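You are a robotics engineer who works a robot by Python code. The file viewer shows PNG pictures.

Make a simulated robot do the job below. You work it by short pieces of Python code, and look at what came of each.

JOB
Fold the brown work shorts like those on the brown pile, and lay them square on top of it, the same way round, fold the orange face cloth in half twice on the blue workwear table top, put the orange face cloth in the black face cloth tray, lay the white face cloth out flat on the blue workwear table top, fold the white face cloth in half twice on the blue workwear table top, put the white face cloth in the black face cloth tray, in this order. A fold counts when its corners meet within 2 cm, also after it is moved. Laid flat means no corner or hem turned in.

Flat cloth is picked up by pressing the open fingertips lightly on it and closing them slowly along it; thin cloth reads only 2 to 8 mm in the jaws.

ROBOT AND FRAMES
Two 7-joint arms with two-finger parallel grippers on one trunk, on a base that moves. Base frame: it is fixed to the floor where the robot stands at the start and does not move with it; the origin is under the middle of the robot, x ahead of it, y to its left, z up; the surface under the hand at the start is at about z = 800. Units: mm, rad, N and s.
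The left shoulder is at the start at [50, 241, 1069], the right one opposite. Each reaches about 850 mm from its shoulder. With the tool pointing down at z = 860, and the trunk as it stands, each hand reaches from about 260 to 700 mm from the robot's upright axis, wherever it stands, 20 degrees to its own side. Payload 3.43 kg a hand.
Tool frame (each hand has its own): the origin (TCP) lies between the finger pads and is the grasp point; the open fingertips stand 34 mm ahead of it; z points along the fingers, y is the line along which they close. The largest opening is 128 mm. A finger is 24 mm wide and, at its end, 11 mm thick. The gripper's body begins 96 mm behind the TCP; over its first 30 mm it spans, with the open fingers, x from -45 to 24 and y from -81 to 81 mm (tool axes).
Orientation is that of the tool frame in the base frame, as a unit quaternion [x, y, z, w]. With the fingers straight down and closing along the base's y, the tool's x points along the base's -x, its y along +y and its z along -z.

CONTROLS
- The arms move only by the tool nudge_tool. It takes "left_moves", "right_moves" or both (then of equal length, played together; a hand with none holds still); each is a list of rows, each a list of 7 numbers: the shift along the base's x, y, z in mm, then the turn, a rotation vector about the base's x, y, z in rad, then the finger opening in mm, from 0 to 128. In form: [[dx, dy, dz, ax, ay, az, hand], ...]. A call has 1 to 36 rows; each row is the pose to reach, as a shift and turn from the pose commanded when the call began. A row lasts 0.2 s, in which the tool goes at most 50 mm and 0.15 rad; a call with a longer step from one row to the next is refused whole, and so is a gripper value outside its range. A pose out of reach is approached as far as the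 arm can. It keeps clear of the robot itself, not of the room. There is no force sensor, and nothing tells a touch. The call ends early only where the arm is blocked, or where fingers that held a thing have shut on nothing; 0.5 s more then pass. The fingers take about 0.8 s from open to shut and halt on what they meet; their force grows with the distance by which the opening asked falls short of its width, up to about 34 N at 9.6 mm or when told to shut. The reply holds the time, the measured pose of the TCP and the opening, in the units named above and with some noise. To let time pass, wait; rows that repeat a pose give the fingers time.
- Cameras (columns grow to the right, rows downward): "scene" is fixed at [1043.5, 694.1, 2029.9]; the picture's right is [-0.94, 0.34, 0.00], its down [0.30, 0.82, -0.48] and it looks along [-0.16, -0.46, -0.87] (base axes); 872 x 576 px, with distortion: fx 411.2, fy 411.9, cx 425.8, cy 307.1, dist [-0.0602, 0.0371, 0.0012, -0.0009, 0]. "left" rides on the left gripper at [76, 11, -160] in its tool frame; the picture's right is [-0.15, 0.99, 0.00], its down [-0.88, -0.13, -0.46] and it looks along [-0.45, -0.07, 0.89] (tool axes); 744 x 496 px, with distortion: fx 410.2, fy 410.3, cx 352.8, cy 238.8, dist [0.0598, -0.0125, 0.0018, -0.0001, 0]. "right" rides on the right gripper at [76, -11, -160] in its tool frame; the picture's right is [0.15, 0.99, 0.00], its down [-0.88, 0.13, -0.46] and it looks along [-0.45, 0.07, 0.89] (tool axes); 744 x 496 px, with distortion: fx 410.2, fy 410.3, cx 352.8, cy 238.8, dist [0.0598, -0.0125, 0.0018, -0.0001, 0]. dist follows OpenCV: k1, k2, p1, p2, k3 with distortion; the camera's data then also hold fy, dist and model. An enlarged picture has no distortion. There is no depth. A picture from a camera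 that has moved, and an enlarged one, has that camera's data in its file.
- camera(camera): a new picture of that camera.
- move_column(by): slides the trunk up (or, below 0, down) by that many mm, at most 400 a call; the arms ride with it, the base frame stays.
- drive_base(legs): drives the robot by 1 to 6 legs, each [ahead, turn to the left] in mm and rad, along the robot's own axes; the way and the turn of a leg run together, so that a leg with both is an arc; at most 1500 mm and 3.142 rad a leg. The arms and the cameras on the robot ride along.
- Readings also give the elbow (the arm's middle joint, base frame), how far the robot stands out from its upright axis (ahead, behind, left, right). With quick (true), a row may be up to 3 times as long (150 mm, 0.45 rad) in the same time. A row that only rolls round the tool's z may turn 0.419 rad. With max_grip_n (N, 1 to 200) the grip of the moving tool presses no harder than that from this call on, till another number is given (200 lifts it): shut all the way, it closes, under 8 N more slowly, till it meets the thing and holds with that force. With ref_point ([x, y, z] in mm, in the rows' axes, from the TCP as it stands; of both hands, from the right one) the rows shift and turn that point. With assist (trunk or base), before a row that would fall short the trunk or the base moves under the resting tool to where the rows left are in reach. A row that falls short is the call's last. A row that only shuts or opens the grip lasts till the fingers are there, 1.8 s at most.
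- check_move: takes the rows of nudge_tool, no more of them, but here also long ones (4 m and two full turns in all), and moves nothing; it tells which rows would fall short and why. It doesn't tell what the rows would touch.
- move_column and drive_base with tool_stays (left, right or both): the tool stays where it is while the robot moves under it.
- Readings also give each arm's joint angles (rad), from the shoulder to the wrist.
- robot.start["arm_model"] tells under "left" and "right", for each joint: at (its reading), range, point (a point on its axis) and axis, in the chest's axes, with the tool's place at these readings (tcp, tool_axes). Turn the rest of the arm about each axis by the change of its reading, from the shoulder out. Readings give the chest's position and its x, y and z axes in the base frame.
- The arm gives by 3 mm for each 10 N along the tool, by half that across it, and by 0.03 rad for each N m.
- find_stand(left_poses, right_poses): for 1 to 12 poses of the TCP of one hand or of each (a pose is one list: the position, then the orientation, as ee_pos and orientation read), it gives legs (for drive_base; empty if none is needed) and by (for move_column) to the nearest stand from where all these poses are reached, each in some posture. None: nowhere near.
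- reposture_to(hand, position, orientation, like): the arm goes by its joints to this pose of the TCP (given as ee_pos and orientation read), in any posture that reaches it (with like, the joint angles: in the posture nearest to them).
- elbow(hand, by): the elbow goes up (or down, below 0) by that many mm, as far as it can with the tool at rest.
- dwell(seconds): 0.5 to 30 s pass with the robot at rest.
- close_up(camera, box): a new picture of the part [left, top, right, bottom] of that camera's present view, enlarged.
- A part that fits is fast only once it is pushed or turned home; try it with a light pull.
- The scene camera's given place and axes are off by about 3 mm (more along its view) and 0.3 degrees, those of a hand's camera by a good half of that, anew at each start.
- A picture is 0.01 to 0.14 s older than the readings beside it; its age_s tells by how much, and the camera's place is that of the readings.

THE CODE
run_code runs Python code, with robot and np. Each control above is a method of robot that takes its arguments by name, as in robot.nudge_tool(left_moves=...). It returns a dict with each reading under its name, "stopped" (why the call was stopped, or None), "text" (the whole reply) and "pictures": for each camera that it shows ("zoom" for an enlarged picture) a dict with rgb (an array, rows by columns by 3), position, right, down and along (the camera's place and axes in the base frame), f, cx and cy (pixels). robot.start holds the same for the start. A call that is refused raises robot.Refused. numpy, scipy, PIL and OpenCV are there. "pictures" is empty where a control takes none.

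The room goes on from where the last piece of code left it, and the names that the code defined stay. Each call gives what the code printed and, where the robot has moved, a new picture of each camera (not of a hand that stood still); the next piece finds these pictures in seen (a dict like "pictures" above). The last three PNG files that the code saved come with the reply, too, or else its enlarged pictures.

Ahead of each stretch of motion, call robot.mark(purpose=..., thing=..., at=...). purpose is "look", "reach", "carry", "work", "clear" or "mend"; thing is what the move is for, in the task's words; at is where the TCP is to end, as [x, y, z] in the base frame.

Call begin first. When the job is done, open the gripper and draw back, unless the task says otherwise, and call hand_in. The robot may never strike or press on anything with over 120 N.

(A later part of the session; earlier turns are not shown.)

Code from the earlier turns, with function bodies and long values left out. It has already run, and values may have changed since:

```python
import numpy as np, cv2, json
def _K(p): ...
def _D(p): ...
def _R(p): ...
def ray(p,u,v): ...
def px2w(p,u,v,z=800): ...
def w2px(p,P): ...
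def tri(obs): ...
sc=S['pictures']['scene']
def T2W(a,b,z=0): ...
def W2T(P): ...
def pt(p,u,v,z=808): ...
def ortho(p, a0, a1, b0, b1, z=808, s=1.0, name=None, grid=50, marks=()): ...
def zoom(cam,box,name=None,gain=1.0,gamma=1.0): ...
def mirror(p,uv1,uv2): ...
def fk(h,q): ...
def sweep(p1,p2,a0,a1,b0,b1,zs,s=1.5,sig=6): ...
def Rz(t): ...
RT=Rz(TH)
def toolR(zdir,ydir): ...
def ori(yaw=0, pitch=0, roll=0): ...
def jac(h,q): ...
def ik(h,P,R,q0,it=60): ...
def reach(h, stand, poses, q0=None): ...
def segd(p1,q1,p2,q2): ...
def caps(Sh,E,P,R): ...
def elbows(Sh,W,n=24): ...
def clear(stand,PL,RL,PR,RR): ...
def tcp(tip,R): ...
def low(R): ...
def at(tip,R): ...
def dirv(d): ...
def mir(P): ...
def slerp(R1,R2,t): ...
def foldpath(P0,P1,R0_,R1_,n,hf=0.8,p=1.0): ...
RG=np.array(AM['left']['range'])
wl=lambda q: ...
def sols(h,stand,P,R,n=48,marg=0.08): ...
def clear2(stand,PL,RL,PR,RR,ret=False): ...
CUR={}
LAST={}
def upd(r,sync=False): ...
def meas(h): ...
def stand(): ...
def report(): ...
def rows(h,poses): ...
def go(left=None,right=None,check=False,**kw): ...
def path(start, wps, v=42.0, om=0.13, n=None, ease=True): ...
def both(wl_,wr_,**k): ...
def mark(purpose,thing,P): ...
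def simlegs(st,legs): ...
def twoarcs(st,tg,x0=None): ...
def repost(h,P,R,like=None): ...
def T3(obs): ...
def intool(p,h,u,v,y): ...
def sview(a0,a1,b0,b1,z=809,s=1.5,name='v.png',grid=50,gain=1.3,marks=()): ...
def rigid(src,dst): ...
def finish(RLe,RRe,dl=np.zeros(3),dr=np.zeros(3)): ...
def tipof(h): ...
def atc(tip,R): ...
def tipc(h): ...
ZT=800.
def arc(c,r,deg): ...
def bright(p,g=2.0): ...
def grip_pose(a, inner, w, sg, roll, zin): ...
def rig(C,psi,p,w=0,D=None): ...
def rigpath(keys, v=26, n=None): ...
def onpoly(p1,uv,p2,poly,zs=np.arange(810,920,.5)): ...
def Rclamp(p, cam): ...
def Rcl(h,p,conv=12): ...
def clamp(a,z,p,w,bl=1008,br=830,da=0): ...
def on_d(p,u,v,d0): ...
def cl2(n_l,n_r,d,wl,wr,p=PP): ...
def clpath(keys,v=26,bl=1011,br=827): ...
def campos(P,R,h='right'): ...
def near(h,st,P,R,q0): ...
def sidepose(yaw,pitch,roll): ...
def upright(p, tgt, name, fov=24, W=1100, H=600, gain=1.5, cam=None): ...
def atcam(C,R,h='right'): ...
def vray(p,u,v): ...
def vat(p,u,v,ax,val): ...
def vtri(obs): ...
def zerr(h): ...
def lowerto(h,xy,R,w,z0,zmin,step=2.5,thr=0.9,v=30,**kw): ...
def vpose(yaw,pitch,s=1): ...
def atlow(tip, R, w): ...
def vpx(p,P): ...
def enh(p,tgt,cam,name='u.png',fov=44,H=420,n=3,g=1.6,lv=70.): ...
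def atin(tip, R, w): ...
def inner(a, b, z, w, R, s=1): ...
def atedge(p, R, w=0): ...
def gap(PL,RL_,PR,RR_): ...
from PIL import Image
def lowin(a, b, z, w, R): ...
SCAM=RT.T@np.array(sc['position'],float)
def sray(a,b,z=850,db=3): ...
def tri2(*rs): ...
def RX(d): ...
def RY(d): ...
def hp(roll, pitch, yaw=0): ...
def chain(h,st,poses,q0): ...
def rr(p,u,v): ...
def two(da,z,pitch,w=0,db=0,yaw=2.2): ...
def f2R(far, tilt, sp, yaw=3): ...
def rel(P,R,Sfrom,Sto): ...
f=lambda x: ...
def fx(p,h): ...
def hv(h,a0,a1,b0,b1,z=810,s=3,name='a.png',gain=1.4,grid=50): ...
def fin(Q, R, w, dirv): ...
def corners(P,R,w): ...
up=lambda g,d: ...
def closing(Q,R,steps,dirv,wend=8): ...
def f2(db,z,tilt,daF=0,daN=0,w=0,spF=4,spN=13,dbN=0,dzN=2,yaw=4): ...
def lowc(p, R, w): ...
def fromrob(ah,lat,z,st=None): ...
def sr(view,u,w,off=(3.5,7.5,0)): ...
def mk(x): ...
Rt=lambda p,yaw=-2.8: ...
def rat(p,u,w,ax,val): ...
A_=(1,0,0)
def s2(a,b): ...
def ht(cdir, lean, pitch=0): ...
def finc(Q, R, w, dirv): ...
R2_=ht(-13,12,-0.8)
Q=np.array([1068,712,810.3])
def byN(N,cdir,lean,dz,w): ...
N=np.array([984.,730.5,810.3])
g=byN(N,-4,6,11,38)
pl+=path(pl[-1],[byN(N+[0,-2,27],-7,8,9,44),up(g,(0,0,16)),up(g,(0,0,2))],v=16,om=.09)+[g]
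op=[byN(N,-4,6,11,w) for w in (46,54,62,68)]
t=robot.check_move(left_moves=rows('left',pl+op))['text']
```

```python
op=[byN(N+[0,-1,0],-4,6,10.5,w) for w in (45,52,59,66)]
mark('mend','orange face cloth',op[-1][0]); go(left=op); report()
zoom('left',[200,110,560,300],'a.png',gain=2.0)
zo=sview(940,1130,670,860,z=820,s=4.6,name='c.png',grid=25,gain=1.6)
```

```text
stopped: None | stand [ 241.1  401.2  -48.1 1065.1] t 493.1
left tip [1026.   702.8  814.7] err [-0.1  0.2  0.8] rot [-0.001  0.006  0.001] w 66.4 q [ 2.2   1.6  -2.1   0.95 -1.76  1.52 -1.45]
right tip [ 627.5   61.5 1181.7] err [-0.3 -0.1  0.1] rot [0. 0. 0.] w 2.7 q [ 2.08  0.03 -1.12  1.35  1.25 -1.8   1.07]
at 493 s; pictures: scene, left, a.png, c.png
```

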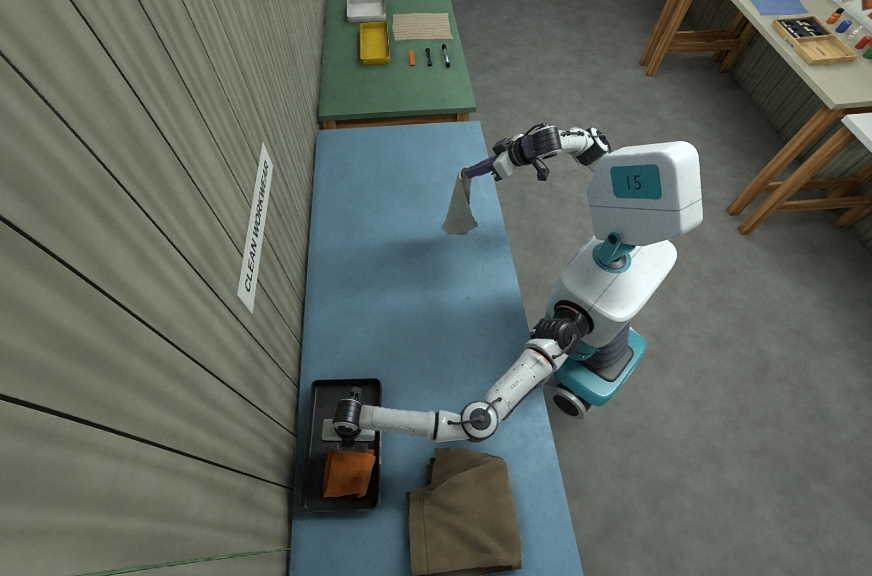

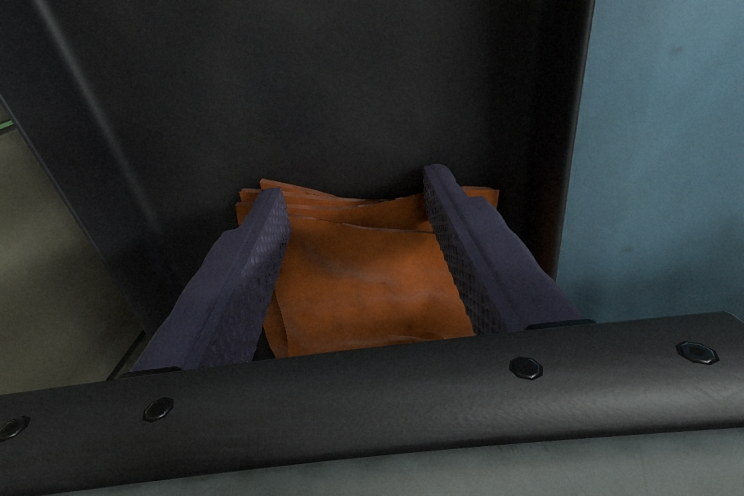

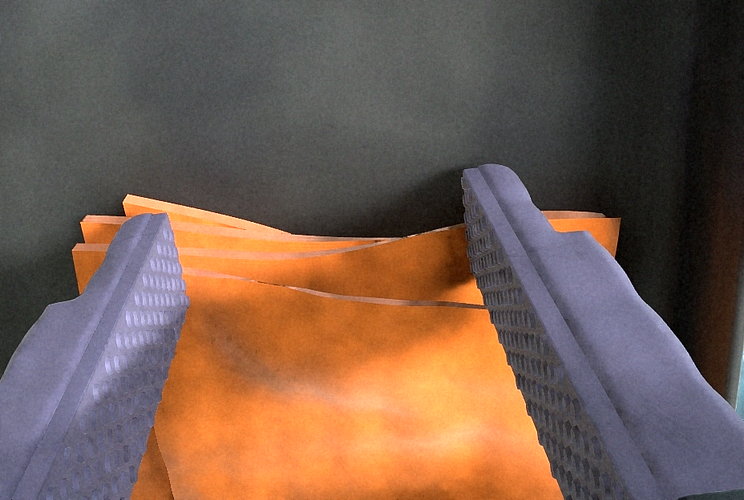

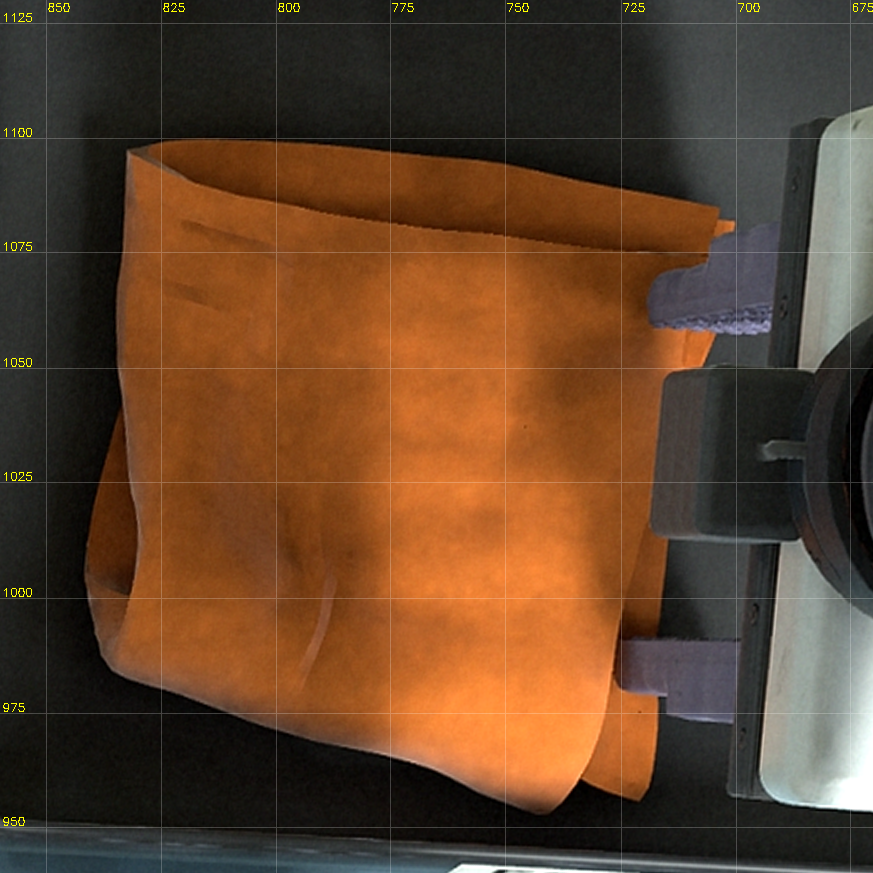

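```python
report()
print(CUR['left'], CUR['right'])
```

```text
stopped: None | stand [ 241.1  401.2  -48.1 1065.1] t 493.1
left tip [1026.   702.8  814.7] err [-0.1  0.2  0.8] rot [-0.001  0.006  0.001] w 66.4 q [ 2.2   1.6  -2.1   0.95 -1.76  1.52 -1.45]
right tip [ 627.5   61.5 1181.7] err [-0.3 -0.1  0.1] rot [0. 0. 0.] w 2.7 q [ 2.08  0.03 -1.12  1.35  1.25 -1.8   1.07]
[array([1021.97330135,  711.31859692,  848.55526064]), array([[-0.05515518, -0.98824566,  0.1425778 ],
       [-0.99309359,  0.06910487,  0.0948137 ],
       [-0.10355205, -0.13636364, -0.98523192]]), 66] [array([ 615.34940497,   70.77577132, 1214.1       ]), array([[-5.68584120e-01,  5.95787954e-01,  5.67229066e-01],
       [ 4.22097593e-01,  8.03141700e-01, -4.20472392e-01],
       [-7.06077702e-01,  3.52098588e-04, -7.08134278e-01]]), 0.0]
at 493 s; pictures: none, as the robot has not moved
```

```python
g=CUR['left']
P0,R0,w0=g
wps=[(P0+[0,0,8],R0,67),(P0+[-2,0,45],R0,67),(P0+[-50,-25,115],R0,67)]
p=path(g,wps,v=30)
print(robot.check_move(left_moves=rows('left',p))['text'][:200])
mark('clear','orange face cloth',wps[-1][0])
r=go(left=p); report()
z=sview(940,1130,670,860,z=820,s=4.6,name='v.png',grid=20,gain=1.3)
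hv('left',940,1130,670,860,z=820,s=4.6,name='a.png',grid=20)
```

```text
every row is in reach
stopped: None | stand [ 241.1  401.2  -48.1 1065.1] t 494.8
left tip [976.  678.2 928.6] err [-0.2  0.6 -0.3] rot [-0.002  0.002  0.001] w 66.4 q [ 2.34  1.66 -1.78  1.23 -1.99  1.97 -1.35]
right tip [ 628.    61.8 1181.6] err [0.1 0.2 0. ] rot [-0.002  0.    -0.001] w 2.7 q [ 2.08  0.03 -1.12  1.35  1.25 -1.8   1.07]
at 495 s; pictures: scene, left, v.png, a.png
```

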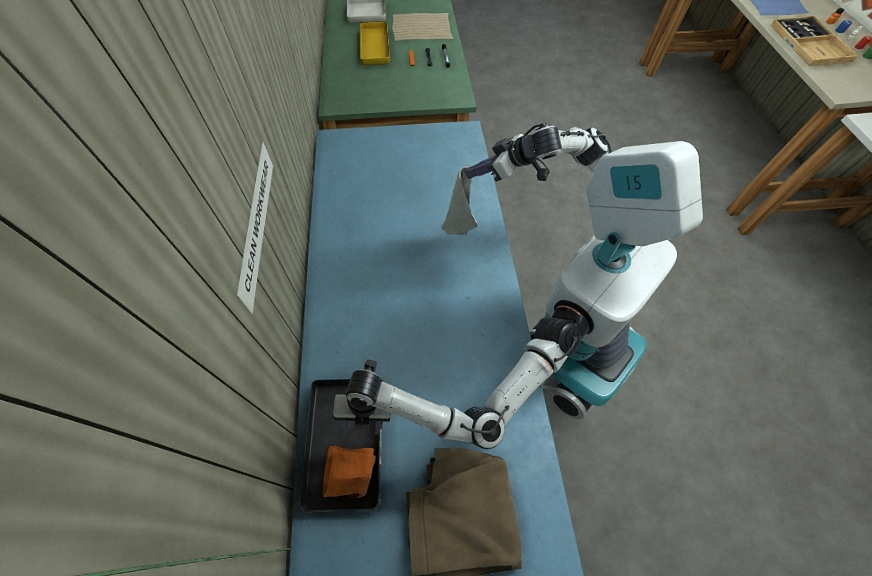

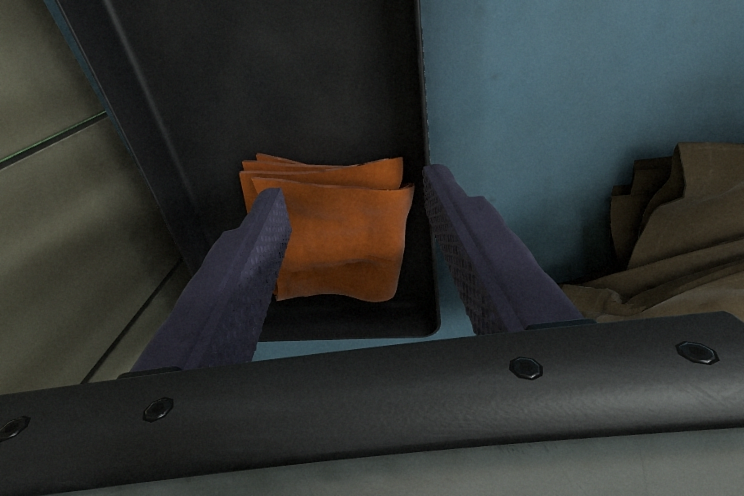

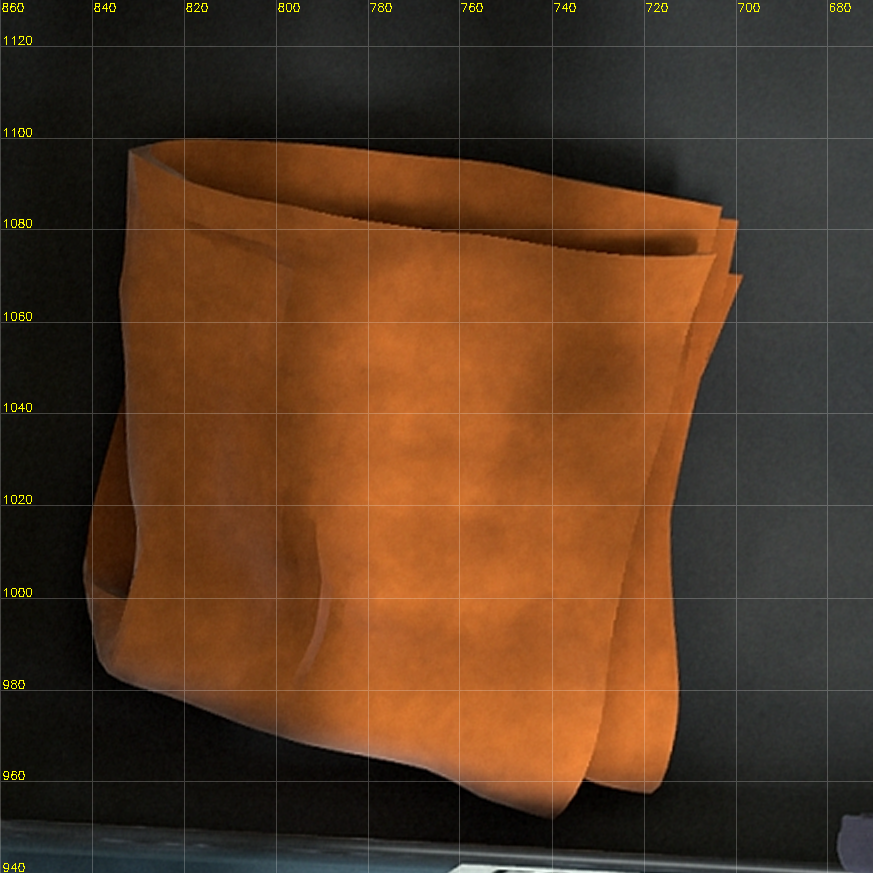

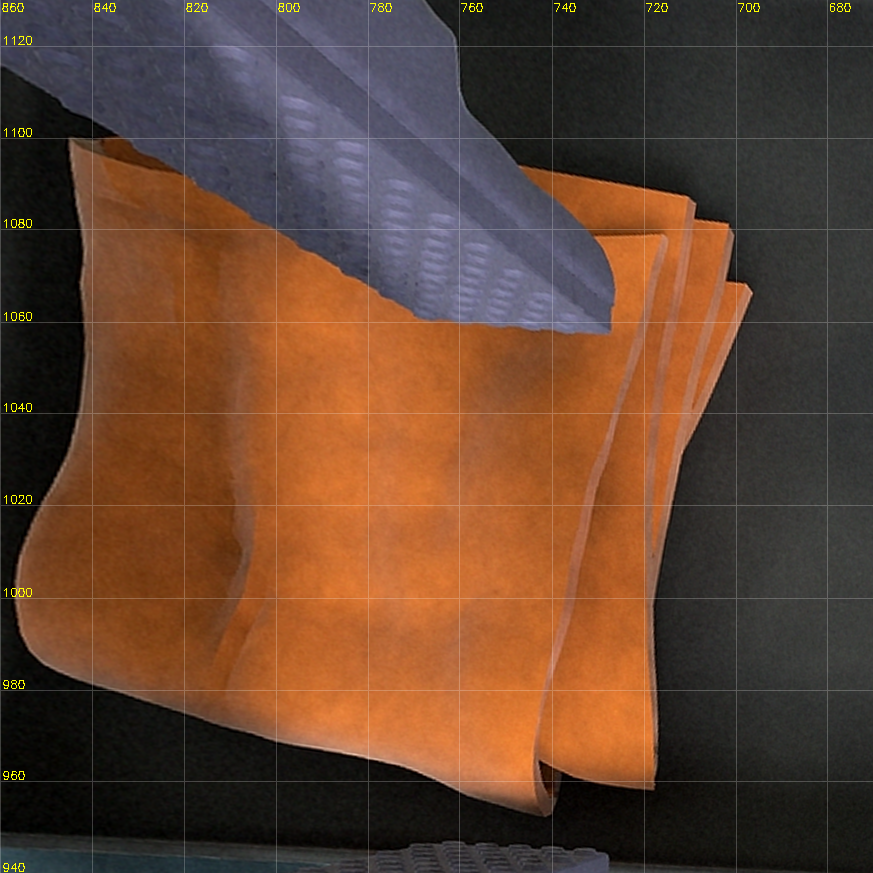

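```python
zl=hv('left',940,1130,670,860,z=820,s=4.6,name='a.png',grid=20)
oL=RT.T@np.array(zl['position'])
S_=[(716,255),(722,207),(738,221),(742,275)];H_=[(664,235),(689,197),(728,225),(745,283)]
PP=[]
for (u,v),(u2,v2) in zip(S_,H_):
    r1=sray(1130-v/4.6,860-u/4.6,820,3)
    q=np.array([1130-v2/4.6,860-u2/4.6,820]); d=(q-oL)/np.linalg.norm(q-oL)
    t=tri2(r1,(oL,d)); print(t); PP.append(t[0] if isinstance(t,tuple) else t)
PP=np.array(PP); print(np.linalg.norm(PP[:,None]-PP[None],axis=2).round(1))
v1=upright(sc,(627,61,1020),'v.png',fov=16,W=800,H=900,gain=1.3,cam='scene')
```

```text
(array([1071.8,  710. ,  834.1]), [0.1, 0.1])
(array([1083.4,  707.5,  827.1]), [0.1, 0.1])
(array([1082.2,  702.3,  818.2]), [0.2, 0.2])
(array([1071.6,  700.4,  813.3]), [0.0, 0.0])
[[ 0.  13.8 20.5 22.9]
 [13.8  0.  10.4 19.5]
 [20.5 10.4  0.  11.8]
 [22.9 19.5 11.8  0. ]]
at 495 s; pictures: a.png, v.png
```

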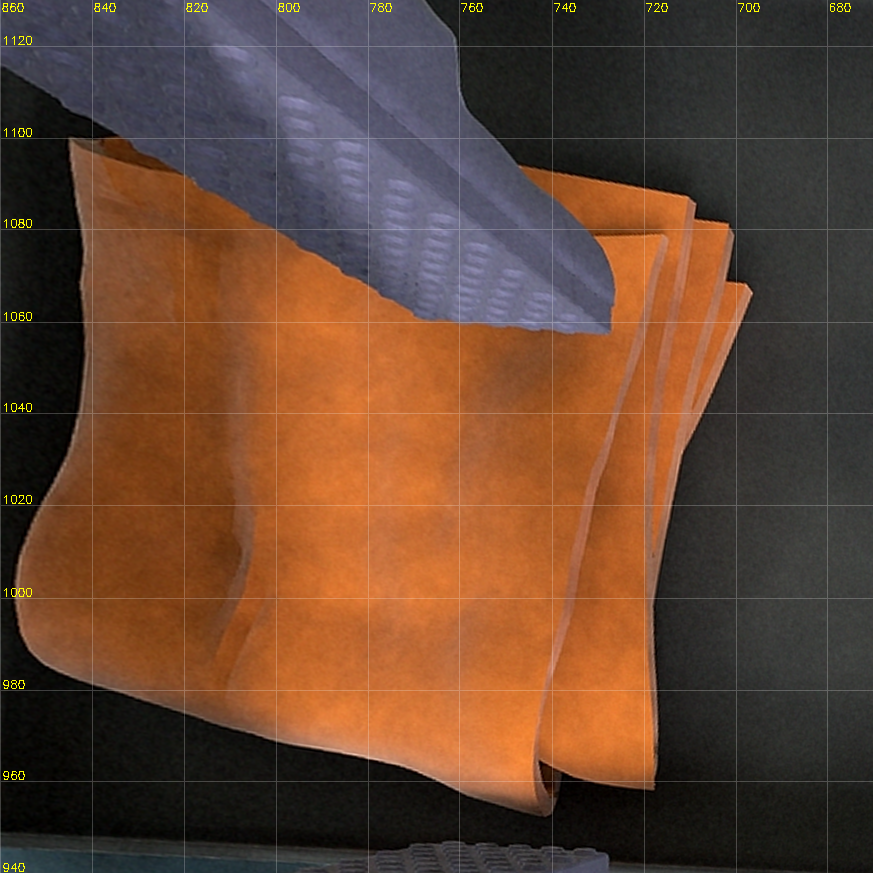

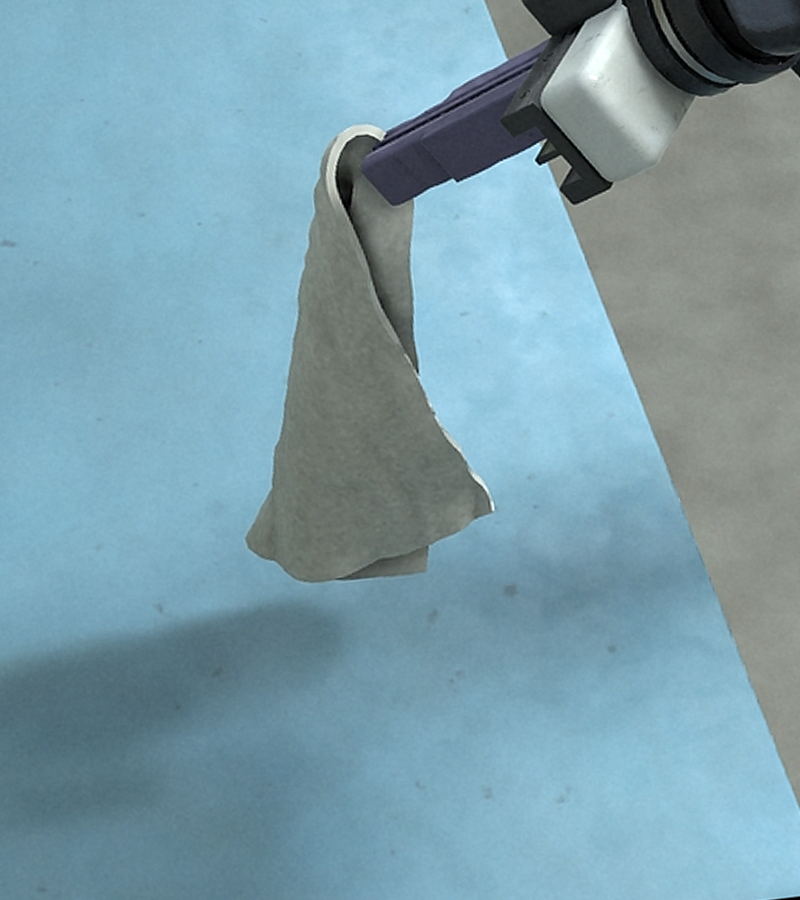

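```python
pr=robot.camera(camera='right')['pictures']['right']
Image.fromarray(np.clip(pr['rgb']*1.4,0,255).astype(np.uint8)).resize((1116,744),Image.BICUBIC).save('a.png')
print(W2T(pr['position']), SCAM)
for nm,(u,v) in dict(A=(492,512),B=(427,572),C=(247,540),top=(355,130)).items():
    print(nm,[vat(v1,u,v,2,z) for z in (830,880,930,980)])
```

```text
[ 474.90484757  161.41448434 1272.9       ] [ 828.29730053  940.52678959 2029.9       ]
A [array([549.7, -48.1, 830. ]), array([561.3,  -6.9, 880. ]), array([572.9,  34.2, 930. ]), array([584.5,  75.4, 980. ])]
B [array([594.7, -14.4, 830. ]), array([604.4,  25.4, 880. ]), array([614.1,  65.2, 930. ]), array([623.9, 105. , 980. ])]
C [array([685.9, -58.6, 830. ]), array([691.9, -16.9, 880. ]), array([697.8,  24.7, 930. ]), array([703.7,  66.3, 980. ])]
top [array([ 556.5, -373.7,  830. ]), array([ 567.9, -318.9,  880. ]), array([ 579.2, -264.1,  930. ]), array([ 590.5, -209.4,  980. ])]
at 495 s; pictures: a.png
```

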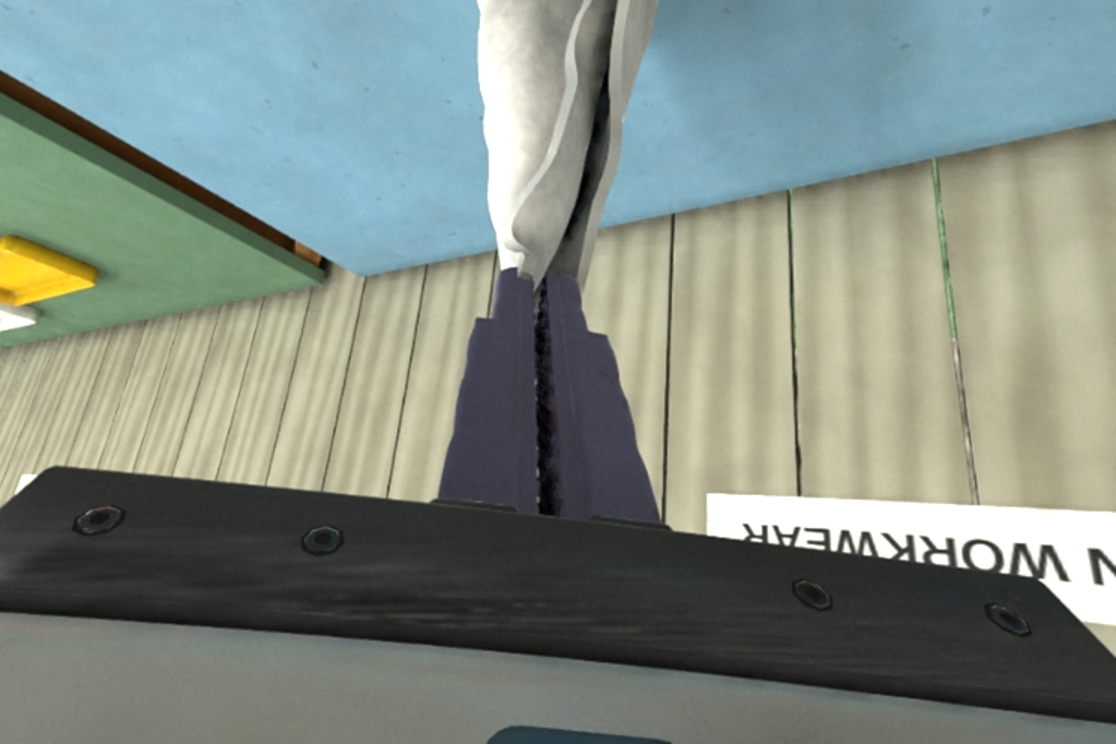

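```python
print(RG.round(2))
def uv_(psi): 
    t=np.radians(psi); return np.array([np.cos(t),np.sin(t),0]),np.array([-np.sin(t),np.cos(t),0])
def pairR(h,psi,pitch,splay=0):
    s=1 if h=='left' else -1
    # wrists lean outward by splay; fingers point along psi by pitch; cameras outward
    return Rz(np.radians(psi))@RY(-pitch)@RX(-s*splay)@ori(270 if h=='left' else 90,0)
for h in ('left','right'): print(h,pairR(h,0,0,10).round(2))
```

```text
[[-1.15  2.97]
 [-0.4   2.57]
 [-2.57  2.57]
 [ 0.03  2.51]
 [-2.86  2.86]
 [-2.01  2.01]
 [-3.    3.  ]]
left [[ 0.    1.    0.  ]
 [ 0.98 -0.   -0.17]
 [-0.17  0.   -0.98]]
right [[-0.   -1.    0.  ]
 [-0.98  0.    0.17]
 [-0.17  0.   -0.98]]
at 495 s; pictures: none, as the robot has not moved
```

```python
def pair(M,psi,half,pitch,splay=0):
    u,v=uv_(psi); out={}
    for h,s in (('left',1),('right',-1)):
        R=pairR(h,psi,pitch,splay); out[h]=(atc(np.array(M,float)+s*half*v,R),R)
    return out
def marg(h,st,P,R,br=None):
    Rb=Rz(np.radians(st[2]));o=np.array([st[0],st[1],st[3]]);sg=1 if h=='left' else -1
    body=[(o+Rb@[30,-60,60],o+Rb@[30,-60,-220],110),(o+Rb@[30,60,60],o+Rb@[30,60,-220],110)]
    Sh=o+Rb@[50,241*sg,0]; best=(-9,None)
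    for q,E in sols(h,st,P,R,24,marg=0.0):
        if E[2]<ZT+100 or q[1]>1.75: continue
        if br and np.sign(q[5])!=br: continue
        m=min((q-RG[:,0]).min(),(RG[:,1]-q).min())
        if m<=best[0]: continue
        c=caps(Sh,E,P,R); cb=min(segd(a,b,c_,d)-r-r2 for a,b,r in c[1:] for c_,d,r2 in body)
        m=min(m,cb/100+0.1)
        if m>best[0]: best=(m,q)
    return best
def pm(st,pp,br=(None,None)): return [round(marg(h,st,*pp[h],br=b)[0],2) for h,b in zip(('left','right'),br)]
import time
t0=time.time()
st0=np.array([0,0,0,1150.])
print('pitch42 end poses, robot frame')
for phi in (0,20,35,45):
    print('phi',phi)
    for x in (400,450,500,550):
        print(x,[ (y,pm(st0,pair([x,y,813],phi,111,42))) for y in (0,50,100,150,200)])
print(time.time()-t0)
```

```text
pitch42 end poses, robot frame
phi 0
400 [(0, [np.float64(0.09), np.float64(0.09)]), (50, [np.float64(0.02), np.float64(0.2)]), (100, [-9, np.float64(0.33)]), (150, [-9, np.float64(0.32)]), (200, [np.float64(0.01), np.float64(0.24)])]
450 [(0, [np.float64(0.23), np.float64(0.23)]), (50, [np.float64(0.16), np.float64(0.32)]), (100, [np.float64(0.12), np.float64(0.44)]), (150, [np.float64(0.12), np.float64(0.39)]), (200, [np.float64(0.15), np.float64(0.31)])]
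500 [(0, [np.float64(0.38), np.float64(0.38)]), (50, [np.float64(0.31), np.float64(0.47)]), (100, [np.float64(0.28), np.float64(0.56)]), (150, [np.float64(0.28), np.float64(0.48)]), (200, [np.float64(0.3), np.float64(0.37)])]
550 [(0, [np.float64(0.54), np.float64(0.54)]), (50, [np.float64(0.48), np.float64(0.63)]), (100, [np.float64(0.45), np.float64(0.62)]), (150, [np.float64(0.45), np.float64(0.52)]), (200, [np.float64(0.48), np.float64(0.36)])]
phi 20
400 [(0, [np.float64(0.15), np.float64(0.15)]), (50, [np.float64(0.07), np.float64(0.21)]), (100, [-9, np.float64(0.31)]), (150, [-9, np.float64(0.43)]), (200, [-9, np.float64(0.51)])]
450 [(0, [np.float64(0.3), np.float64(0.3)]), (50, [np.float64(0.19), np.float64(0.36)]), (100, [np.float64(0.1), np.float64(0.45)]), (150, [np.float64(0.05), np.float64(0.56)]), (200, [np.float64(0.03), np.float64(0.55)])]
500 [(0, [np.float64(0.38), np.float64(0.48)]), (50, [np.float64(0.32), np.float64(0.53)]), (100, [np.float64(0.25), np.float64(0.61)]), (150, [np.float64(0.2), np.float64(0.7)]), (200, [np.float64(0.18), np.float64(0.54)])]
550 [(0, [np.float64(0.45), np.float64(0.67)]), (50, [np.float64(0.48), np.float64(0.72)]), (100, [np.float64(0.41), np.float64(0.8)]), (150, [np.float64(0.37), np.float64(0.66)]), (200, [np.float64(0.35), np.float64(0.51)])]
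phi 35
400 [(0, [np.float64(0.17), np.float64(0.27)]), (50, [np.float64(0.12), np.float64(0.32)]), (100, [np.float64(0.07), np.float64(0.39)]), (150, [-9, np.float64(0.49)]), (200, [-9, np.float64(0.61)])]
450 [(0, [np.float64(0.28), np.float64(0.45)]), (50, [np.float64(0.27), np.float64(0.49)]), (100, [np.float64(0.19), np.float64(0.56)]), (150, [np.float64(0.1), np.float64(0.65)]), (200, [np.float64(0.04), np.float64(0.63)])]
500 [(0, [np.float64(0.32), np.float64(0.64)]), (50, [np.float64(0.37), np.float64(0.68)]), (100, [np.float64(0.29), np.float64(0.74)]), (150, [np.float64(0.24), np.float64(0.76)]), (200, [np.float64(0.19), np.float64(0.6)])]
550 [(0, [np.float64(0.41), np.float64(0.85)]), (50, [np.float64(0.38), np.float64(0.89)]), (100, [np.float64(0.37), np.float64(0.84)]), (150, [np.float64(0.4), np.float64(0.7)]), (200, [np.float64(0.36), np.float64(0.55)])]
phi 45
400 [(0, [np.float64(0.15), np.float64(0.39)]), (50, [np.float64(0.19), np.float64(0.42)]), (100, [np.float64(0.16), np.float64(0.49)]), (150, [np.float64(0.06), np.float64(0.58)]), (200, [-9, np.float64(0.67)])]
450 [(0, [np.float64(0.21), np.float64(0.57)]), (50, [np.float64(0.32), np.float64(0.61)]), (100, [np.float64(0.26), np.float64(0.67)]), (150, [np.float64(0.17), np.float64(0.75)]), (200, [np.float64(0.1), np.float64(0.65)])]
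500 [(0, [np.float64(0.25), np.float64(0.78)]), (50, [np.float64(0.3), np.float64(0.81)]), (100, [np.float64(0.35), np.float64(0.87)]), (150, [np.float64(0.26), np.float64(0.75)]), (200, [np.float64(0.24), np.float64(0.6)])]
550 [(0, [np.float64(0.31), np.float64(1.01)]), (50, [np.float64(0.37), np.float64(0.95)]), (100, [np.float64(0.36), np.float64(0.81)]), (150, [np.float64(0.32), np.float64(0.67)]), (200, [np.float64(0.38), np.float64(0.53)])]
0.36261868476867676
at 495 s; pictures: none, as the robot has not moved
```

```python
print('fold2 pick, vertical, robot frame')
for phi in (-55,-45):
    print('phi',phi)
    for x in (380,430,480,530):
        print(x,[ (y,pm(st0,pair([x,y,809],phi,42,0,9))) for y in (-50,0,50,100,150)])
print('fold1 pick')
for phi in (35,45):
    print('phi',phi)
    for x in (450,500,550):
        print(x,[ (y,pm(st0,pair([x,y,803],phi,111,0,0))) for y in (0,50,100,150,200)])
```

```text
fold2 pick, vertical, robot frame
phi -55
380 [(-50, [np.float64(0.59), np.float64(0.29)]), (0, [np.float64(0.63), np.float64(0.39)]), (50, [np.float64(0.67), np.float64(0.52)]), (100, [np.float64(0.7), np.float64(0.48)]), (150, [np.float64(0.67), np.float64(0.32)])]
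430 [(-50, [np.float64(0.53), np.float64(0.46)]), (0, [np.float64(0.64), np.float64(0.55)]), (50, [np.float64(0.64), np.float64(0.61)]), (100, [np.float64(0.67), np.float64(0.49)]), (150, [np.float64(0.69), np.float64(0.33)])]
480 [(-50, [np.float64(0.42), np.float64(0.65)]), (0, [np.float64(0.57), np.float64(0.69)]), (50, [np.float64(0.6), np.float64(0.63)]), (100, [np.float64(0.63), np.float64(0.47)]), (150, [np.float64(0.65), np.float64(0.31)])]
530 [(-50, [-9, np.float64(0.76)]), (0, [np.float64(0.41), np.float64(0.71)]), (50, [np.float64(0.55), np.float64(0.59)]), (100, [np.float64(0.57), np.float64(0.43)]), (150, [np.float64(0.6), np.float64(0.26)])]
phi -45
380 [(-50, [np.float64(0.63), np.float64(0.3)]), (0, [np.float64(0.67), np.float64(0.4)]), (50, [np.float64(0.71), np.float64(0.51)]), (100, [np.float64(0.69), np.float64(0.52)]), (150, [np.float64(0.65), np.float64(0.36)])]
430 [(-50, [np.float64(0.58), np.float64(0.48)]), (0, [np.float64(0.64), np.float64(0.56)]), (50, [np.float64(0.68), np.float64(0.65)]), (100, [np.float64(0.71), np.float64(0.52)]), (150, [np.float64(0.68), np.float64(0.36)])]
480 [(-50, [np.float64(0.48), np.float64(0.67)]), (0, [np.float64(0.61), np.float64(0.72)]), (50, [np.float64(0.64), np.float64(0.66)]), (100, [np.float64(0.67), np.float64(0.5)]), (150, [np.float64(0.69), np.float64(0.34)])]
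530 [(-50, [np.float64(0.31), np.float64(0.78)]), (0, [np.float64(0.49), np.float64(0.73)]), (50, [np.float64(0.6), np.float64(0.61)]), (100, [np.float64(0.62), np.float64(0.45)]), (150, [np.float64(0.64), np.float64(0.28)])]
fold1 pick
phi 35
450 [(0, [np.float64(0.57), np.float64(0.62)]), (50, [np.float64(0.5), np.float64(0.6)]), (100, [np.float64(0.45), np.float64(0.48)]), (150, [np.float64(0.44), np.float64(0.31)]), (200, [np.float64(0.45), np.float64(0.11)])]
500 [(0, [np.float64(0.62), np.float64(0.61)]), (50, [np.float64(0.67), np.float64(0.52)]), (100, [np.float64(0.65), np.float64(0.35)]), (150, [np.float64(0.58), np.float64(0.13)]), (200, [np.float64(0.59), -9])]
550 [(0, [np.float64(0.62), np.float64(0.48)]), (50, [np.float64(0.66), np.float64(0.29)]), (100, [np.float64(0.71), -9]), (150, [np.float64(0.62), -9]), (200, [np.float64(0.59), -9])]
phi 45
450 [(0, [np.float64(0.53), np.float64(0.61)]), (50, [np.float64(0.46), np.float64(0.56)]), (100, [np.float64(0.41), np.float64(0.41)]), (150, [np.float64(0.38), np.float64(0.23)]), (200, [np.float64(0.39), -9])]
500 [(0, [np.float64(0.61), np.float64(0.58)]), (50, [np.float64(0.65), np.float64(0.43)]), (100, [np.float64(0.6), np.float64(0.24)]), (150, [np.float64(0.58), -9]), (200, [np.float64(0.58), -9])]
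550 [(0, [np.float64(0.61), -9]), (50, [np.float64(0.66), -9]), (100, [np.float64(0.7), -9]), (150, [np.float64(0.63), -9]), (200, [np.float64(0.58), -9])]
at 495 s; pictures: none, as the robot has not moved
```

```python
qL=np.array(LAST['left_joint angles']);qR=np.array(LAST['right_joint angles'])
for cz in (1065,1150):
    st=np.r_[stand()[:3],cz]; print('=== chest',cz)
    def T(nm,tip,R): return (nm,atc(tip,R),R)
    bc=105;ac=625
    seqR=[T('mid',(630,50,1190),hp(45,45,-18)),T('present',(640,40,1190),hp(90,45,0)),T('spread',(700,bc-112,1090),pairR('right',0,45,10)),T('laymid',(620,bc-112,930),pairR('right',0,45,10)),T('layend',(ac-115,bc-112,812),pairR('right',0,45,10)),
      T('f1pick',(ac,bc-111,803),pairR('right',0,0)),T('f1up',(ac,bc-111,930),pairR('right',0,10)),T('f1end',(ac-115,bc-111,813),pairR('right',0,42)),
      T('f2pick',(ac-65-42,bc,809),pairR('right',-90,0,9)),('f2up',*pair((650,40,935),-48,42,10,9)['right']),('f2end',*pair((575,125,825),-48,42,42,9)['right'])]
    chain('right',st,seqR,qR)
    for roll in (90,270):
        print('left roll',roll)
        seqL=[T('mid',(800,480,980),hp(135 if roll==90 else 45,35,-45)),T('pre',(640,240,980),hp(180 if roll==90 else 0,70,-90)),T('grasp',(640,100,950),hp(180 if roll==90 else 0,70,-90)),T('spread',(700,bc+112,1090),hp(roll,45)),T('layend',(ac-115,bc+112,812),hp(roll,45)),
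          T('f1pick',(ac,bc+111,803),hp(roll,0)),T('f1end',(ac-115,bc+111,813),hp(roll,42)),T('f2pick',(ac-65+42,bc,809),pairR('left',-90,0,9)),('f2up',*pair((650,40,935),-48,42,10,9)['left']),('f2end',*pair((575,125,825),-48,42,42,9)['left'])]
        chain('left',st,seqL,qL)
```

```text
=== chest 1065
right mid [ 2.02  0.19 -1.06  1.45  1.38 -1.64 -0.02] elbow [ 246.  -29. 1206.] wrist [ 207. -292. 1381.]
right present [ 1.93  0.24 -0.99  1.35  1.51 -1.55 -1.22] elbow [ 240.  -45. 1183.] wrist [ 208. -361. 1381.]
right spread [ 1.73  0.24 -1.08  1.15  1.61 -1.32 -1.53] elbow [ 254.  -57. 1124.] wrist [ 271. -455. 1278.]
right laymid [ 1.38  0.6  -1.15  1.73  1.47 -1.1  -1.41] elbow [ 150. -100. 1024.] wrist [ 191. -455. 1118.]
right layend [ 1.12  0.99 -1.25  2.06  1.38 -0.83 -1.48] elbow [ 24. -90. 989.] wrist [  81. -455. 1000.]
right f1pick [ 1.46 -0.05 -1.3   0.87  1.31 -1.71 -1.52] elbow [ 327.   -2. 1036.] wrist [ 384. -407. 1073.]
right f1up [ 1.63  0.08 -1.2   1.09  1.42 -1.76 -1.42] elbow [ 297.  -31. 1092.] wrist [ 337. -407. 1196.]
right f1end [ 1.25  0.94 -1.39  2.18  1.06 -0.94 -1.1 ] elbow [  43.  -97. 1006.] wrist [  88. -407. 1014.]
right f2pick [ 1.42  0.31 -1.38  1.88  1.38 -1.63  0.69] elbow [ 237.  -70. 1025.] wrist [ 235. -296. 1076.]
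right f2up [ 1.67  0.16 -1.28  1.27  1.49 -1.67 -0.47] elbow [ 278.  -45. 1103.] wrist [ 315. -383. 1198.]
right f2end [ 1.5   0.26 -1.67  2.24  0.7  -1.66  0.34] elbow [ 252.  -64. 1040.] wrist [ 152. -200. 1023.]
left roll 90
left mid [ 2.59  2.03 -1.66  2.32 -1.54  1.9  -0.44] elbow [627. 762. 963.] wrist [ 449.  188. 1201.]
left pre none
left grasp [ 1.78  1.25 -1.9   2.42 -2.67  0.47  1.15] elbow [ 745.  633. 1083.] wrist [ 399.  -47. 1042.]
left spread [ 2.41  0.48 -1.75  1.93 -1.47  1.98  0.5 ] elbow [ 676.  467. 1275.] wrist [ 268. -184. 1281.]
left layend [ 1.96 -0.26 -1.96  2.09 -1.5   1.76  1.51] elbow [ 566.  255. 1170.] wrist [  78. -184. 1003.]
left f1pick [ 2.08  0.66 -2.14  2.04 -1.31  1.19  0.48] elbow [ 738.  473. 1180.] wrist [ 384. -185. 1073.]
left f1end [ 2.01 -0.22 -1.96  2.11 -1.48  1.68  1.48] elbow [ 572.  264. 1184.] wrist [  88. -185. 1014.]
left f2pick [ 1.94  0.38 -2.06  1.56 -1.04  1.21  1.82] elbow [ 713.  384. 1164.] wrist [ 403. -296. 1076.]
left f2up [ 2.16  0.48 -2.01  1.5  -1.08  1.25  2.45] elbow [ 709.  430. 1215.] wrist [ 441. -270. 1198.]
left f2end none
left roll 270
left mid [ 2.59  2.03 -1.66  2.32 -1.54  1.9  -2.01] elbow [627. 762. 963.] wrist [ 449.  188. 1201.]
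left pre none
left grasp [ 1.78  1.25 -1.9   2.42 -2.67  0.47 -1.99] elbow [ 745.  633. 1083.] wrist [ 399.  -47. 1042.]
left spread [ 2.41  0.48 -1.75  1.93 -1.47  1.98 -2.64] elbow [ 676.  467. 1275.] wrist [ 268. -184. 1281.]
left layend [ 1.96 -0.26 -1.96  2.09 -1.5   1.76 -1.63] elbow [ 566.  255. 1170.] wrist [  78. -184. 1003.]
left f1pick [ 2.08  0.66 -2.14  2.04 -1.31  1.19 -2.66] elbow [ 738.  473. 1180.] wrist [ 384. -185. 1073.]
left f1end [ 2.01 -0.22 -1.96  2.11 -1.48  1.68 -1.66] elbow [ 572.  264. 1184.] wrist [  88. -185. 1014.]
left f2pick [ 2.    0.35 -2.14  1.56 -0.97  1.15  1.79] elbow [ 705.  381. 1179.] wrist [ 403. -296. 1076.]
left f2up [ 2.21  0.45 -2.1   1.5  -1.01  1.2   2.41] elbow [ 700.  429. 1229.] wrist [ 441. -270. 1198.]
left f2end none
=== chest 1150
right mid [ 1.85  0.27 -1.12  1.7   1.28 -1.57  0.11] elbow [ 240.  -56. 1242.] wrist [ 207. -292. 1381.]
right present [ 1.8   0.36 -1.11  1.6   1.47 -1.39 -1.11] elbow [ 217.  -72. 1227.] wrist [ 208. -361. 1381.]
right spread [ 1.61  0.33 -1.2   1.32  1.59 -1.15 -1.5 ] elbow [ 233.  -75. 1168.] wrist [ 271. -455. 1278.]
right laymid [ 1.35  0.65 -1.39  1.74  1.43 -0.85 -1.43] elbow [ 136. -100. 1098.] wrist [ 191. -455. 1118.]
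right layend [ 1.16  0.96 -1.57  1.96  1.29 -0.55 -1.49] elbow [  33.  -91. 1073.] wrist [  81. -455. 1000.]
right f1pick [ 1.42 -0.05 -1.57  0.83  1.46 -1.47 -1.53] elbow [ 326.    0. 1104.] wrist [ 384. -407. 1073.]
right f1up [ 1.57  0.15 -1.41  1.19  1.48 -1.55 -1.38] elbow [ 283.  -44. 1153.] wrist [ 337. -407. 1196.]
right f1end [ 1.15  0.92 -1.56  2.08  0.83 -0.75 -1.04] elbow [  46.  -92. 1066.] wrist [  88. -407. 1014.]
right f2pick [ 1.31  0.33 -1.53  1.85  1.22 -1.47  0.68] elbow [ 229.  -67. 1073.] wrist [ 235. -296. 1076.]
right f2up [ 1.52  0.19 -1.34  1.36  1.38 -1.56 -0.44] elbow [ 270.  -53. 1138.] wrist [ 315. -383. 1198.]
right f2end [ 1.26  0.28 -1.78  2.16  0.42 -1.6   0.31] elbow [ 238.  -55. 1053.] wrist [ 152. -200. 1023.]
left roll 90
left mid [ 2.41  2.27 -1.78  2.43 -1.72  1.67 -0.58] elbow [ 560.  781. 1010.] wrist [ 449.  188. 1201.]
left pre none
left grasp [ 1.77  1.14 -2.24  2.34 -0.32 -0.47 -1.36] elbow [ 754.  603. 1166.] wrist [ 399.  -47. 1042.]
left spread [ 2.26  0.49 -1.81  2.1   1.57 -1.92 -2.45] elbow [ 697.  447. 1326.] wrist [ 268. -184. 1281.]
left layend [ 1.67 -0.29 -2.13  1.99  1.41 -1.78 -1.57] elbow [ 569.  237. 1168.] wrist [  78. -184. 1003.]
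left f1pick [ 1.85  0.64 -2.17  2.01  1.6  -1.09 -2.58] elbow [ 750.  452. 1211.] wrist [ 384. -185. 1073.]
left f1end [ 1.66 -0.23 -2.09  2.01  1.38 -1.78 -1.6 ] elbow [ 587.  245. 1165.] wrist [  88. -185. 1014.]
left f2pick [ 1.71  0.39 -2.01  1.53  1.89 -1.15 -1.28] elbow [ 724.  375. 1182.] wrist [ 403. -296. 1076.]
left f2up [ 1.95  0.52 -1.95  1.58  1.84 -1.16 -0.6 ] elbow [ 732.  423. 1245.] wrist [ 441. -270. 1198.]
left f2end [ 1.65  0.63 -2.22  2.41  0.35 -1.3   0.52] elbow [ 754.  444. 1158.] wrist [ 277.  -87. 1023.]
left roll 270
left mid [ 2.41  2.27 -1.78  2.43 -1.72  1.67 -2.15] elbow [ 560.  781. 1010.] wrist [ 449.  188. 1201.]
left pre none
left grasp [ 1.6   1.19 -2.05  2.34 -0.19 -0.45  1.61] elbow [ 752.  613. 1145.] wrist [ 399.  -47. 1042.]
left spread [ 2.18  0.51 -1.72  2.1   1.52 -1.99  0.69] elbow [ 708.  441. 1308.] wrist [ 268. -184. 1281.]
left layend [ 1.61 -0.26 -2.1   1.99  1.36 -1.86  1.56] elbow [ 580.  241. 1150.] wrist [  78. -184. 1003.]
left f1pick [ 1.77  0.68 -2.07  2.01  1.56 -1.17  0.56] elbow [ 755.  460. 1191.] wrist [ 384. -185. 1073.]
left f1end [ 1.59 -0.2  -2.05  2.01  1.33 -1.86  1.52] elbow [ 597.  249. 1147.] wrist [  88. -185. 1014.]
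left f2pick [ 1.65  0.41 -1.92  1.53  1.82 -1.21 -1.26] elbow [ 728.  379. 1166.] wrist [ 403. -296. 1076.]
left f2up [ 1.88  0.54 -1.86  1.58  1.77 -1.22 -0.59] elbow [ 737.  425. 1228.] wrist [ 441. -270. 1198.]
left f2end [ 1.56  0.67 -2.14  2.41  0.35 -1.32  0.44] elbow [ 757.  457. 1138.] wrist [ 277.  -87. 1023.]
at 495 s; pictures: none, as the robot has not moved
```

```python
S0=stand(); PSI=-13.
U_,V_=uv_(PSI)
E0=fromrob(455,5,0,S0); C0=E0+115*U_
print('lay end',E0.round(),'centre',C0.round())
def zz(P,z): return np.r_[P[:2],z]
for cz in (1065,1140):
    st=np.r_[S0[:3],cz]; print('=== chest',cz)
    H=fromrob(560,-20,1190,S0); SC=E0+45*U_
    f2a=SC-95*V_; f2b=SC+20*V_
    seqR=[T('present',H,hp(90,45,PSI)),T('spread',zz(E0+190*U_-112*V_,1090),pairR('right',PSI,40,10)),T('laymid',zz(E0+120*U_-112*V_,930),pairR('right',PSI,38,10)),T('layend',zz(E0-112*V_,812),pairR('right',PSI,35,10)),
      T('f1pick',zz(C0-111*V_,803),pairR('right',PSI,0)),T('f1up',zz(C0-111*V_,930),pairR('right',PSI,10)),T('f1end',zz(E0-111*V_,813),pairR('right',PSI,38)),
      ('f2pick',*pair(zz(SC,809),PSI-90,42,0,9)['right']),('f2up',*pair(zz(f2a,935),PSI-90,42,20,9)['right']),('f2end',*pair(zz(f2b,825),PSI-90,42,35,9)['right'])]
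    chain('right',st,seqR,qR)
    A0=fromrob(530,25,950,S0); Rg=hp(180,55,PSI-90)
    seqL=[T('mid',(820,430,1000),hp(135,28,-50)),T('pre',A0-100*Rg[:,2],Rg),T('grasp',A0,Rg),T('spread',zz(E0+190*U_+112*V_,1090),hp(90,35,PSI)),T('laymid',zz(E0+120*U_+112*V_,930),hp(90,35,PSI)),T('layend',zz(E0+112*V_,812),hp(90,35,PSI)),
      T('f1pick',zz(C0+111*V_,803),hp(90,0,PSI)),T('f1end',zz(E0+111*V_,813),hp(90,38,PSI)),
      ('f2pick',*pair(zz(SC,809),PSI-90,42,0,9)['left']),('f2up',*pair(zz(f2a,935),PSI-90,42,20,9)['left']),('f2end',*pair(zz(f2b,825),PSI-90,42,35,9)['left']),
      T('tpick',zz(E0-25*V_,812),hp(90,10,PSI)),T('tray1',(1092,605,915),hp(90,52,-3)),T('tray2',(1000,605,826),hp(90,20,-3))]
    chain('left',st,seqL,qL)
```

```text
lay end [549.  66.   0.] centre [661.  40.   0.]
=== chest 1065
right present [ 1.96  0.39 -1.04  1.43  1.47 -1.58 -1.08] elbow [ 199.  -64. 1186.] wrist [ 173. -387. 1381.]
right spread [ 1.8   0.14 -1.09  0.82  1.51 -1.39 -1.53] elbow [ 276.  -36. 1145.] wrist [ 290. -494. 1294.]
right laymid [ 1.46  0.49 -1.16  1.49  1.39 -1.23 -1.29] elbow [ 187.  -93. 1041.] wrist [ 229. -480. 1140.]
right layend [ 1.23  0.86 -1.27  1.95  1.28 -1.06 -1.16] elbow [ 69. -99. 998.] wrist [ 123. -456. 1030.]
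right f1pick none
right f1up [ 1.67  0.04 -1.21  0.83  1.36 -1.73 -1.41] elbow [ 307.  -21. 1102.] wrist [ 349. -459. 1196.]
right f1end [ 1.29  0.83 -1.39  2.09  0.99 -1.11 -0.87] elbow [  78. -102. 1007.] wrist [ 121. -406. 1026.]
right f2pick [ 1.43  0.27 -1.37  1.69  1.34 -1.63  0.77] elbow [ 249.  -64. 1026.] wrist [ 269. -326. 1076.]
right f2up [ 1.65  0.25 -1.29  1.61  1.28 -1.97  0.61] elbow [ 255.  -61. 1096.] wrist [ 269. -330. 1186.]
right f2end [ 1.54 -0.15 -1.61  1.59  1.1  -2.    0.99] elbow [ 347.   21. 1055.] wrist [ 308. -158. 1043.]
left mid [ 2.3   1.73 -1.55  2.12 -1.46  1.8  -0.41] elbow [ 670.  748. 1046.] wrist [ 497.  126. 1238.]
left pre [ 1.97  1.15 -1.68  2.16 -1.37  0.74  0.09] elbow [ 748.  609. 1119.] wrist [ 441.  -82. 1162.]
left grasp [ 1.87  0.88 -1.79  2.03 -1.65  0.56  0.31] elbow [ 759.  523. 1123.] wrist [ 422. -162. 1105.]
left spread [ 2.25  0.49 -1.7   1.56 -1.59  1.81 -0.  ] elbow [ 697.  446. 1242.] wrist [ 367. -234. 1311.]
left laymid [ 2.12  0.47 -1.87  2.   -1.68  1.63  0.49] elbow [ 710.  424. 1209.] wrist [ 299. -218. 1151.]
left layend [ 1.89  0.15 -1.93  2.18 -1.79  1.66  1.04] elbow [ 672.  324. 1156.] wrist [ 182. -191. 1033.]
left f1pick [ 1.83  0.6  -1.9   1.65 -1.37  1.38  0.04] elbow [ 746.  438. 1127.] wrist [ 445. -253. 1073.]
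left f1end [ 1.79  0.14 -1.87  2.18 -1.87  1.81  1.06] elbow [ 675.  316. 1125.] wrist [ 171. -190. 1026.]
left f2pick [ 1.69  0.24 -1.74  1.14 -1.25  1.5   1.48] elbow [ 698.  336. 1097.] wrist [ 434. -364. 1076.]
left f2up [ 1.82  0.2  -1.6   1.02 -1.17  1.39  1.41] elbow [ 684.  330. 1139.] wrist [ 433. -368. 1186.]
left f2end [ 1.6   0.83 -1.68  1.79 -1.37  0.88  1.45] elbow [ 764.  501. 1069.] wrist [ 472. -196. 1043.]
left tpick [ 1.69  0.09 -1.68  1.49 -1.6   1.56  0.44] elbow [ 666.  300. 1100.] wrist [ 256. -349. 1078.]
left tray1 [ 1.72  1.88 -1.62  1.69 -2.19  0.94 -0.81] elbow [ 630.  781. 1053.] wrist [ 638.  215. 1081.]
left tray2 [ 1.68  1.79 -1.61  1.56 -1.78  1.35 -1.  ] elbow [ 651.  765. 1059.] wrist [ 667.  209. 1080.]
=== chest 1140
right present [ 1.79  0.47 -1.06  1.66  1.38 -1.51 -0.99] elbow [ 186.  -85. 1212.] wrist [ 173. -387. 1381.]
right spread [ 1.64  0.23 -1.12  1.04  1.45 -1.29 -1.46] elbow [ 259.  -59. 1171.] wrist [ 290. -494. 1294.]
right laymid [ 1.37  0.53 -1.28  1.52  1.34 -1.07 -1.28] elbow [ 174.  -93. 1089.] wrist [ 229. -480. 1140.]
right layend [ 1.16  0.85 -1.42  1.9   1.17 -0.88 -1.16] elbow [  67.  -95. 1055.] wrist [ 123. -456. 1030.]
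right f1pick none
right f1up [ 1.57  0.1  -1.34  0.94  1.39 -1.59 -1.36] elbow [ 295.  -35. 1144.] wrist [ 349. -459. 1196.]
right f1end [ 1.21  0.82 -1.54  2.03  0.81 -0.95 -0.8 ] elbow [  78.  -97. 1062.] wrist [ 121. -406. 1026.]
right f2pick [ 1.34  0.28 -1.5   1.67  1.24 -1.48  0.77] elbow [ 243.  -62. 1073.] wrist [ 269. -326. 1076.]
right f2up [ 1.57  0.29 -1.42  1.68  1.21 -1.83  0.68] elbow [ 247.  -68. 1142.] wrist [ 269. -330. 1186.]
right f2end [ 1.37 -0.15 -1.7   1.54  0.94 -1.93  0.99] elbow [ 343.   27. 1077.] wrist [ 308. -158. 1043.]
left mid [ 2.33  1.89 -1.79  2.24 -1.6   1.65 -0.45] elbow [ 642.  766. 1083.] wrist [ 497.  126. 1238.]
left pre [ 1.91  1.17 -1.87  2.22 -1.56  0.55  0.13] elbow [ 750.  611. 1181.] wrist [ 441.  -82. 1162.]
left grasp [ 1.78  0.86 -1.94  2.03 -1.94  0.4   0.48] elbow [ 762.  514. 1177.] wrist [ 422. -162. 1105.]
left spread [ 2.14  0.54 -1.74  1.73 -1.68  1.73  0.14] elbow [ 717.  446. 1286.] wrist [ 367. -234. 1311.]
left laymid [ 1.95  0.46 -1.93  2.04 -1.86  1.59  0.61] elbow [ 722.  405. 1240.] wrist [ 299. -218. 1151.]
left layend [ 1.67  0.12 -2.03  2.12 -2.02  1.67  1.09] elbow [ 676.  309. 1163.] wrist [ 182. -191. 1033.]
left f1pick [ 1.67  0.59 -1.92  1.63 -1.5   1.27  0.06] elbow [ 749.  429. 1159.] wrist [ 445. -253. 1073.]
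left f1end [ 1.57  0.13 -1.98  2.11 -2.1   1.81  1.08] elbow [ 676.  308. 1131.] wrist [ 171. -190. 1026.]
left f2pick [ 1.55  0.23 -1.77  1.11 -1.34  1.4   1.46] elbow [ 697.  332. 1130.] wrist [ 434. -364. 1076.]
left f2up [ 1.69  0.23 -1.64  1.1  -1.25  1.26  1.43] elbow [ 695.  333. 1177.] wrist [ 433. -368. 1186.]
left f2end [ 1.52  0.79 -1.8   1.74 -1.43  0.71  1.4 ] elbow [ 762.  491. 1122.] wrist [ 472. -196. 1043.]
left tpick [ 1.6   0.07 -1.8   1.47 -1.68  1.42  0.47] elbow [ 662.  295. 1144.] wrist [ 256. -349. 1078.]
left tray1 [ 1.48  1.86 -1.69  1.67 -2.33  0.7  -0.54] elbow [ 634.  778. 1144.] wrist [ 638.  215. 1081.]
left tray2 [ 1.42  1.77 -1.65  1.54 -1.74  1.06 -0.94] elbow [ 656.  761. 1144.] wrist [ 667.  209. 1080.]
at 495 s; pictures: none, as the robot has not moved
```

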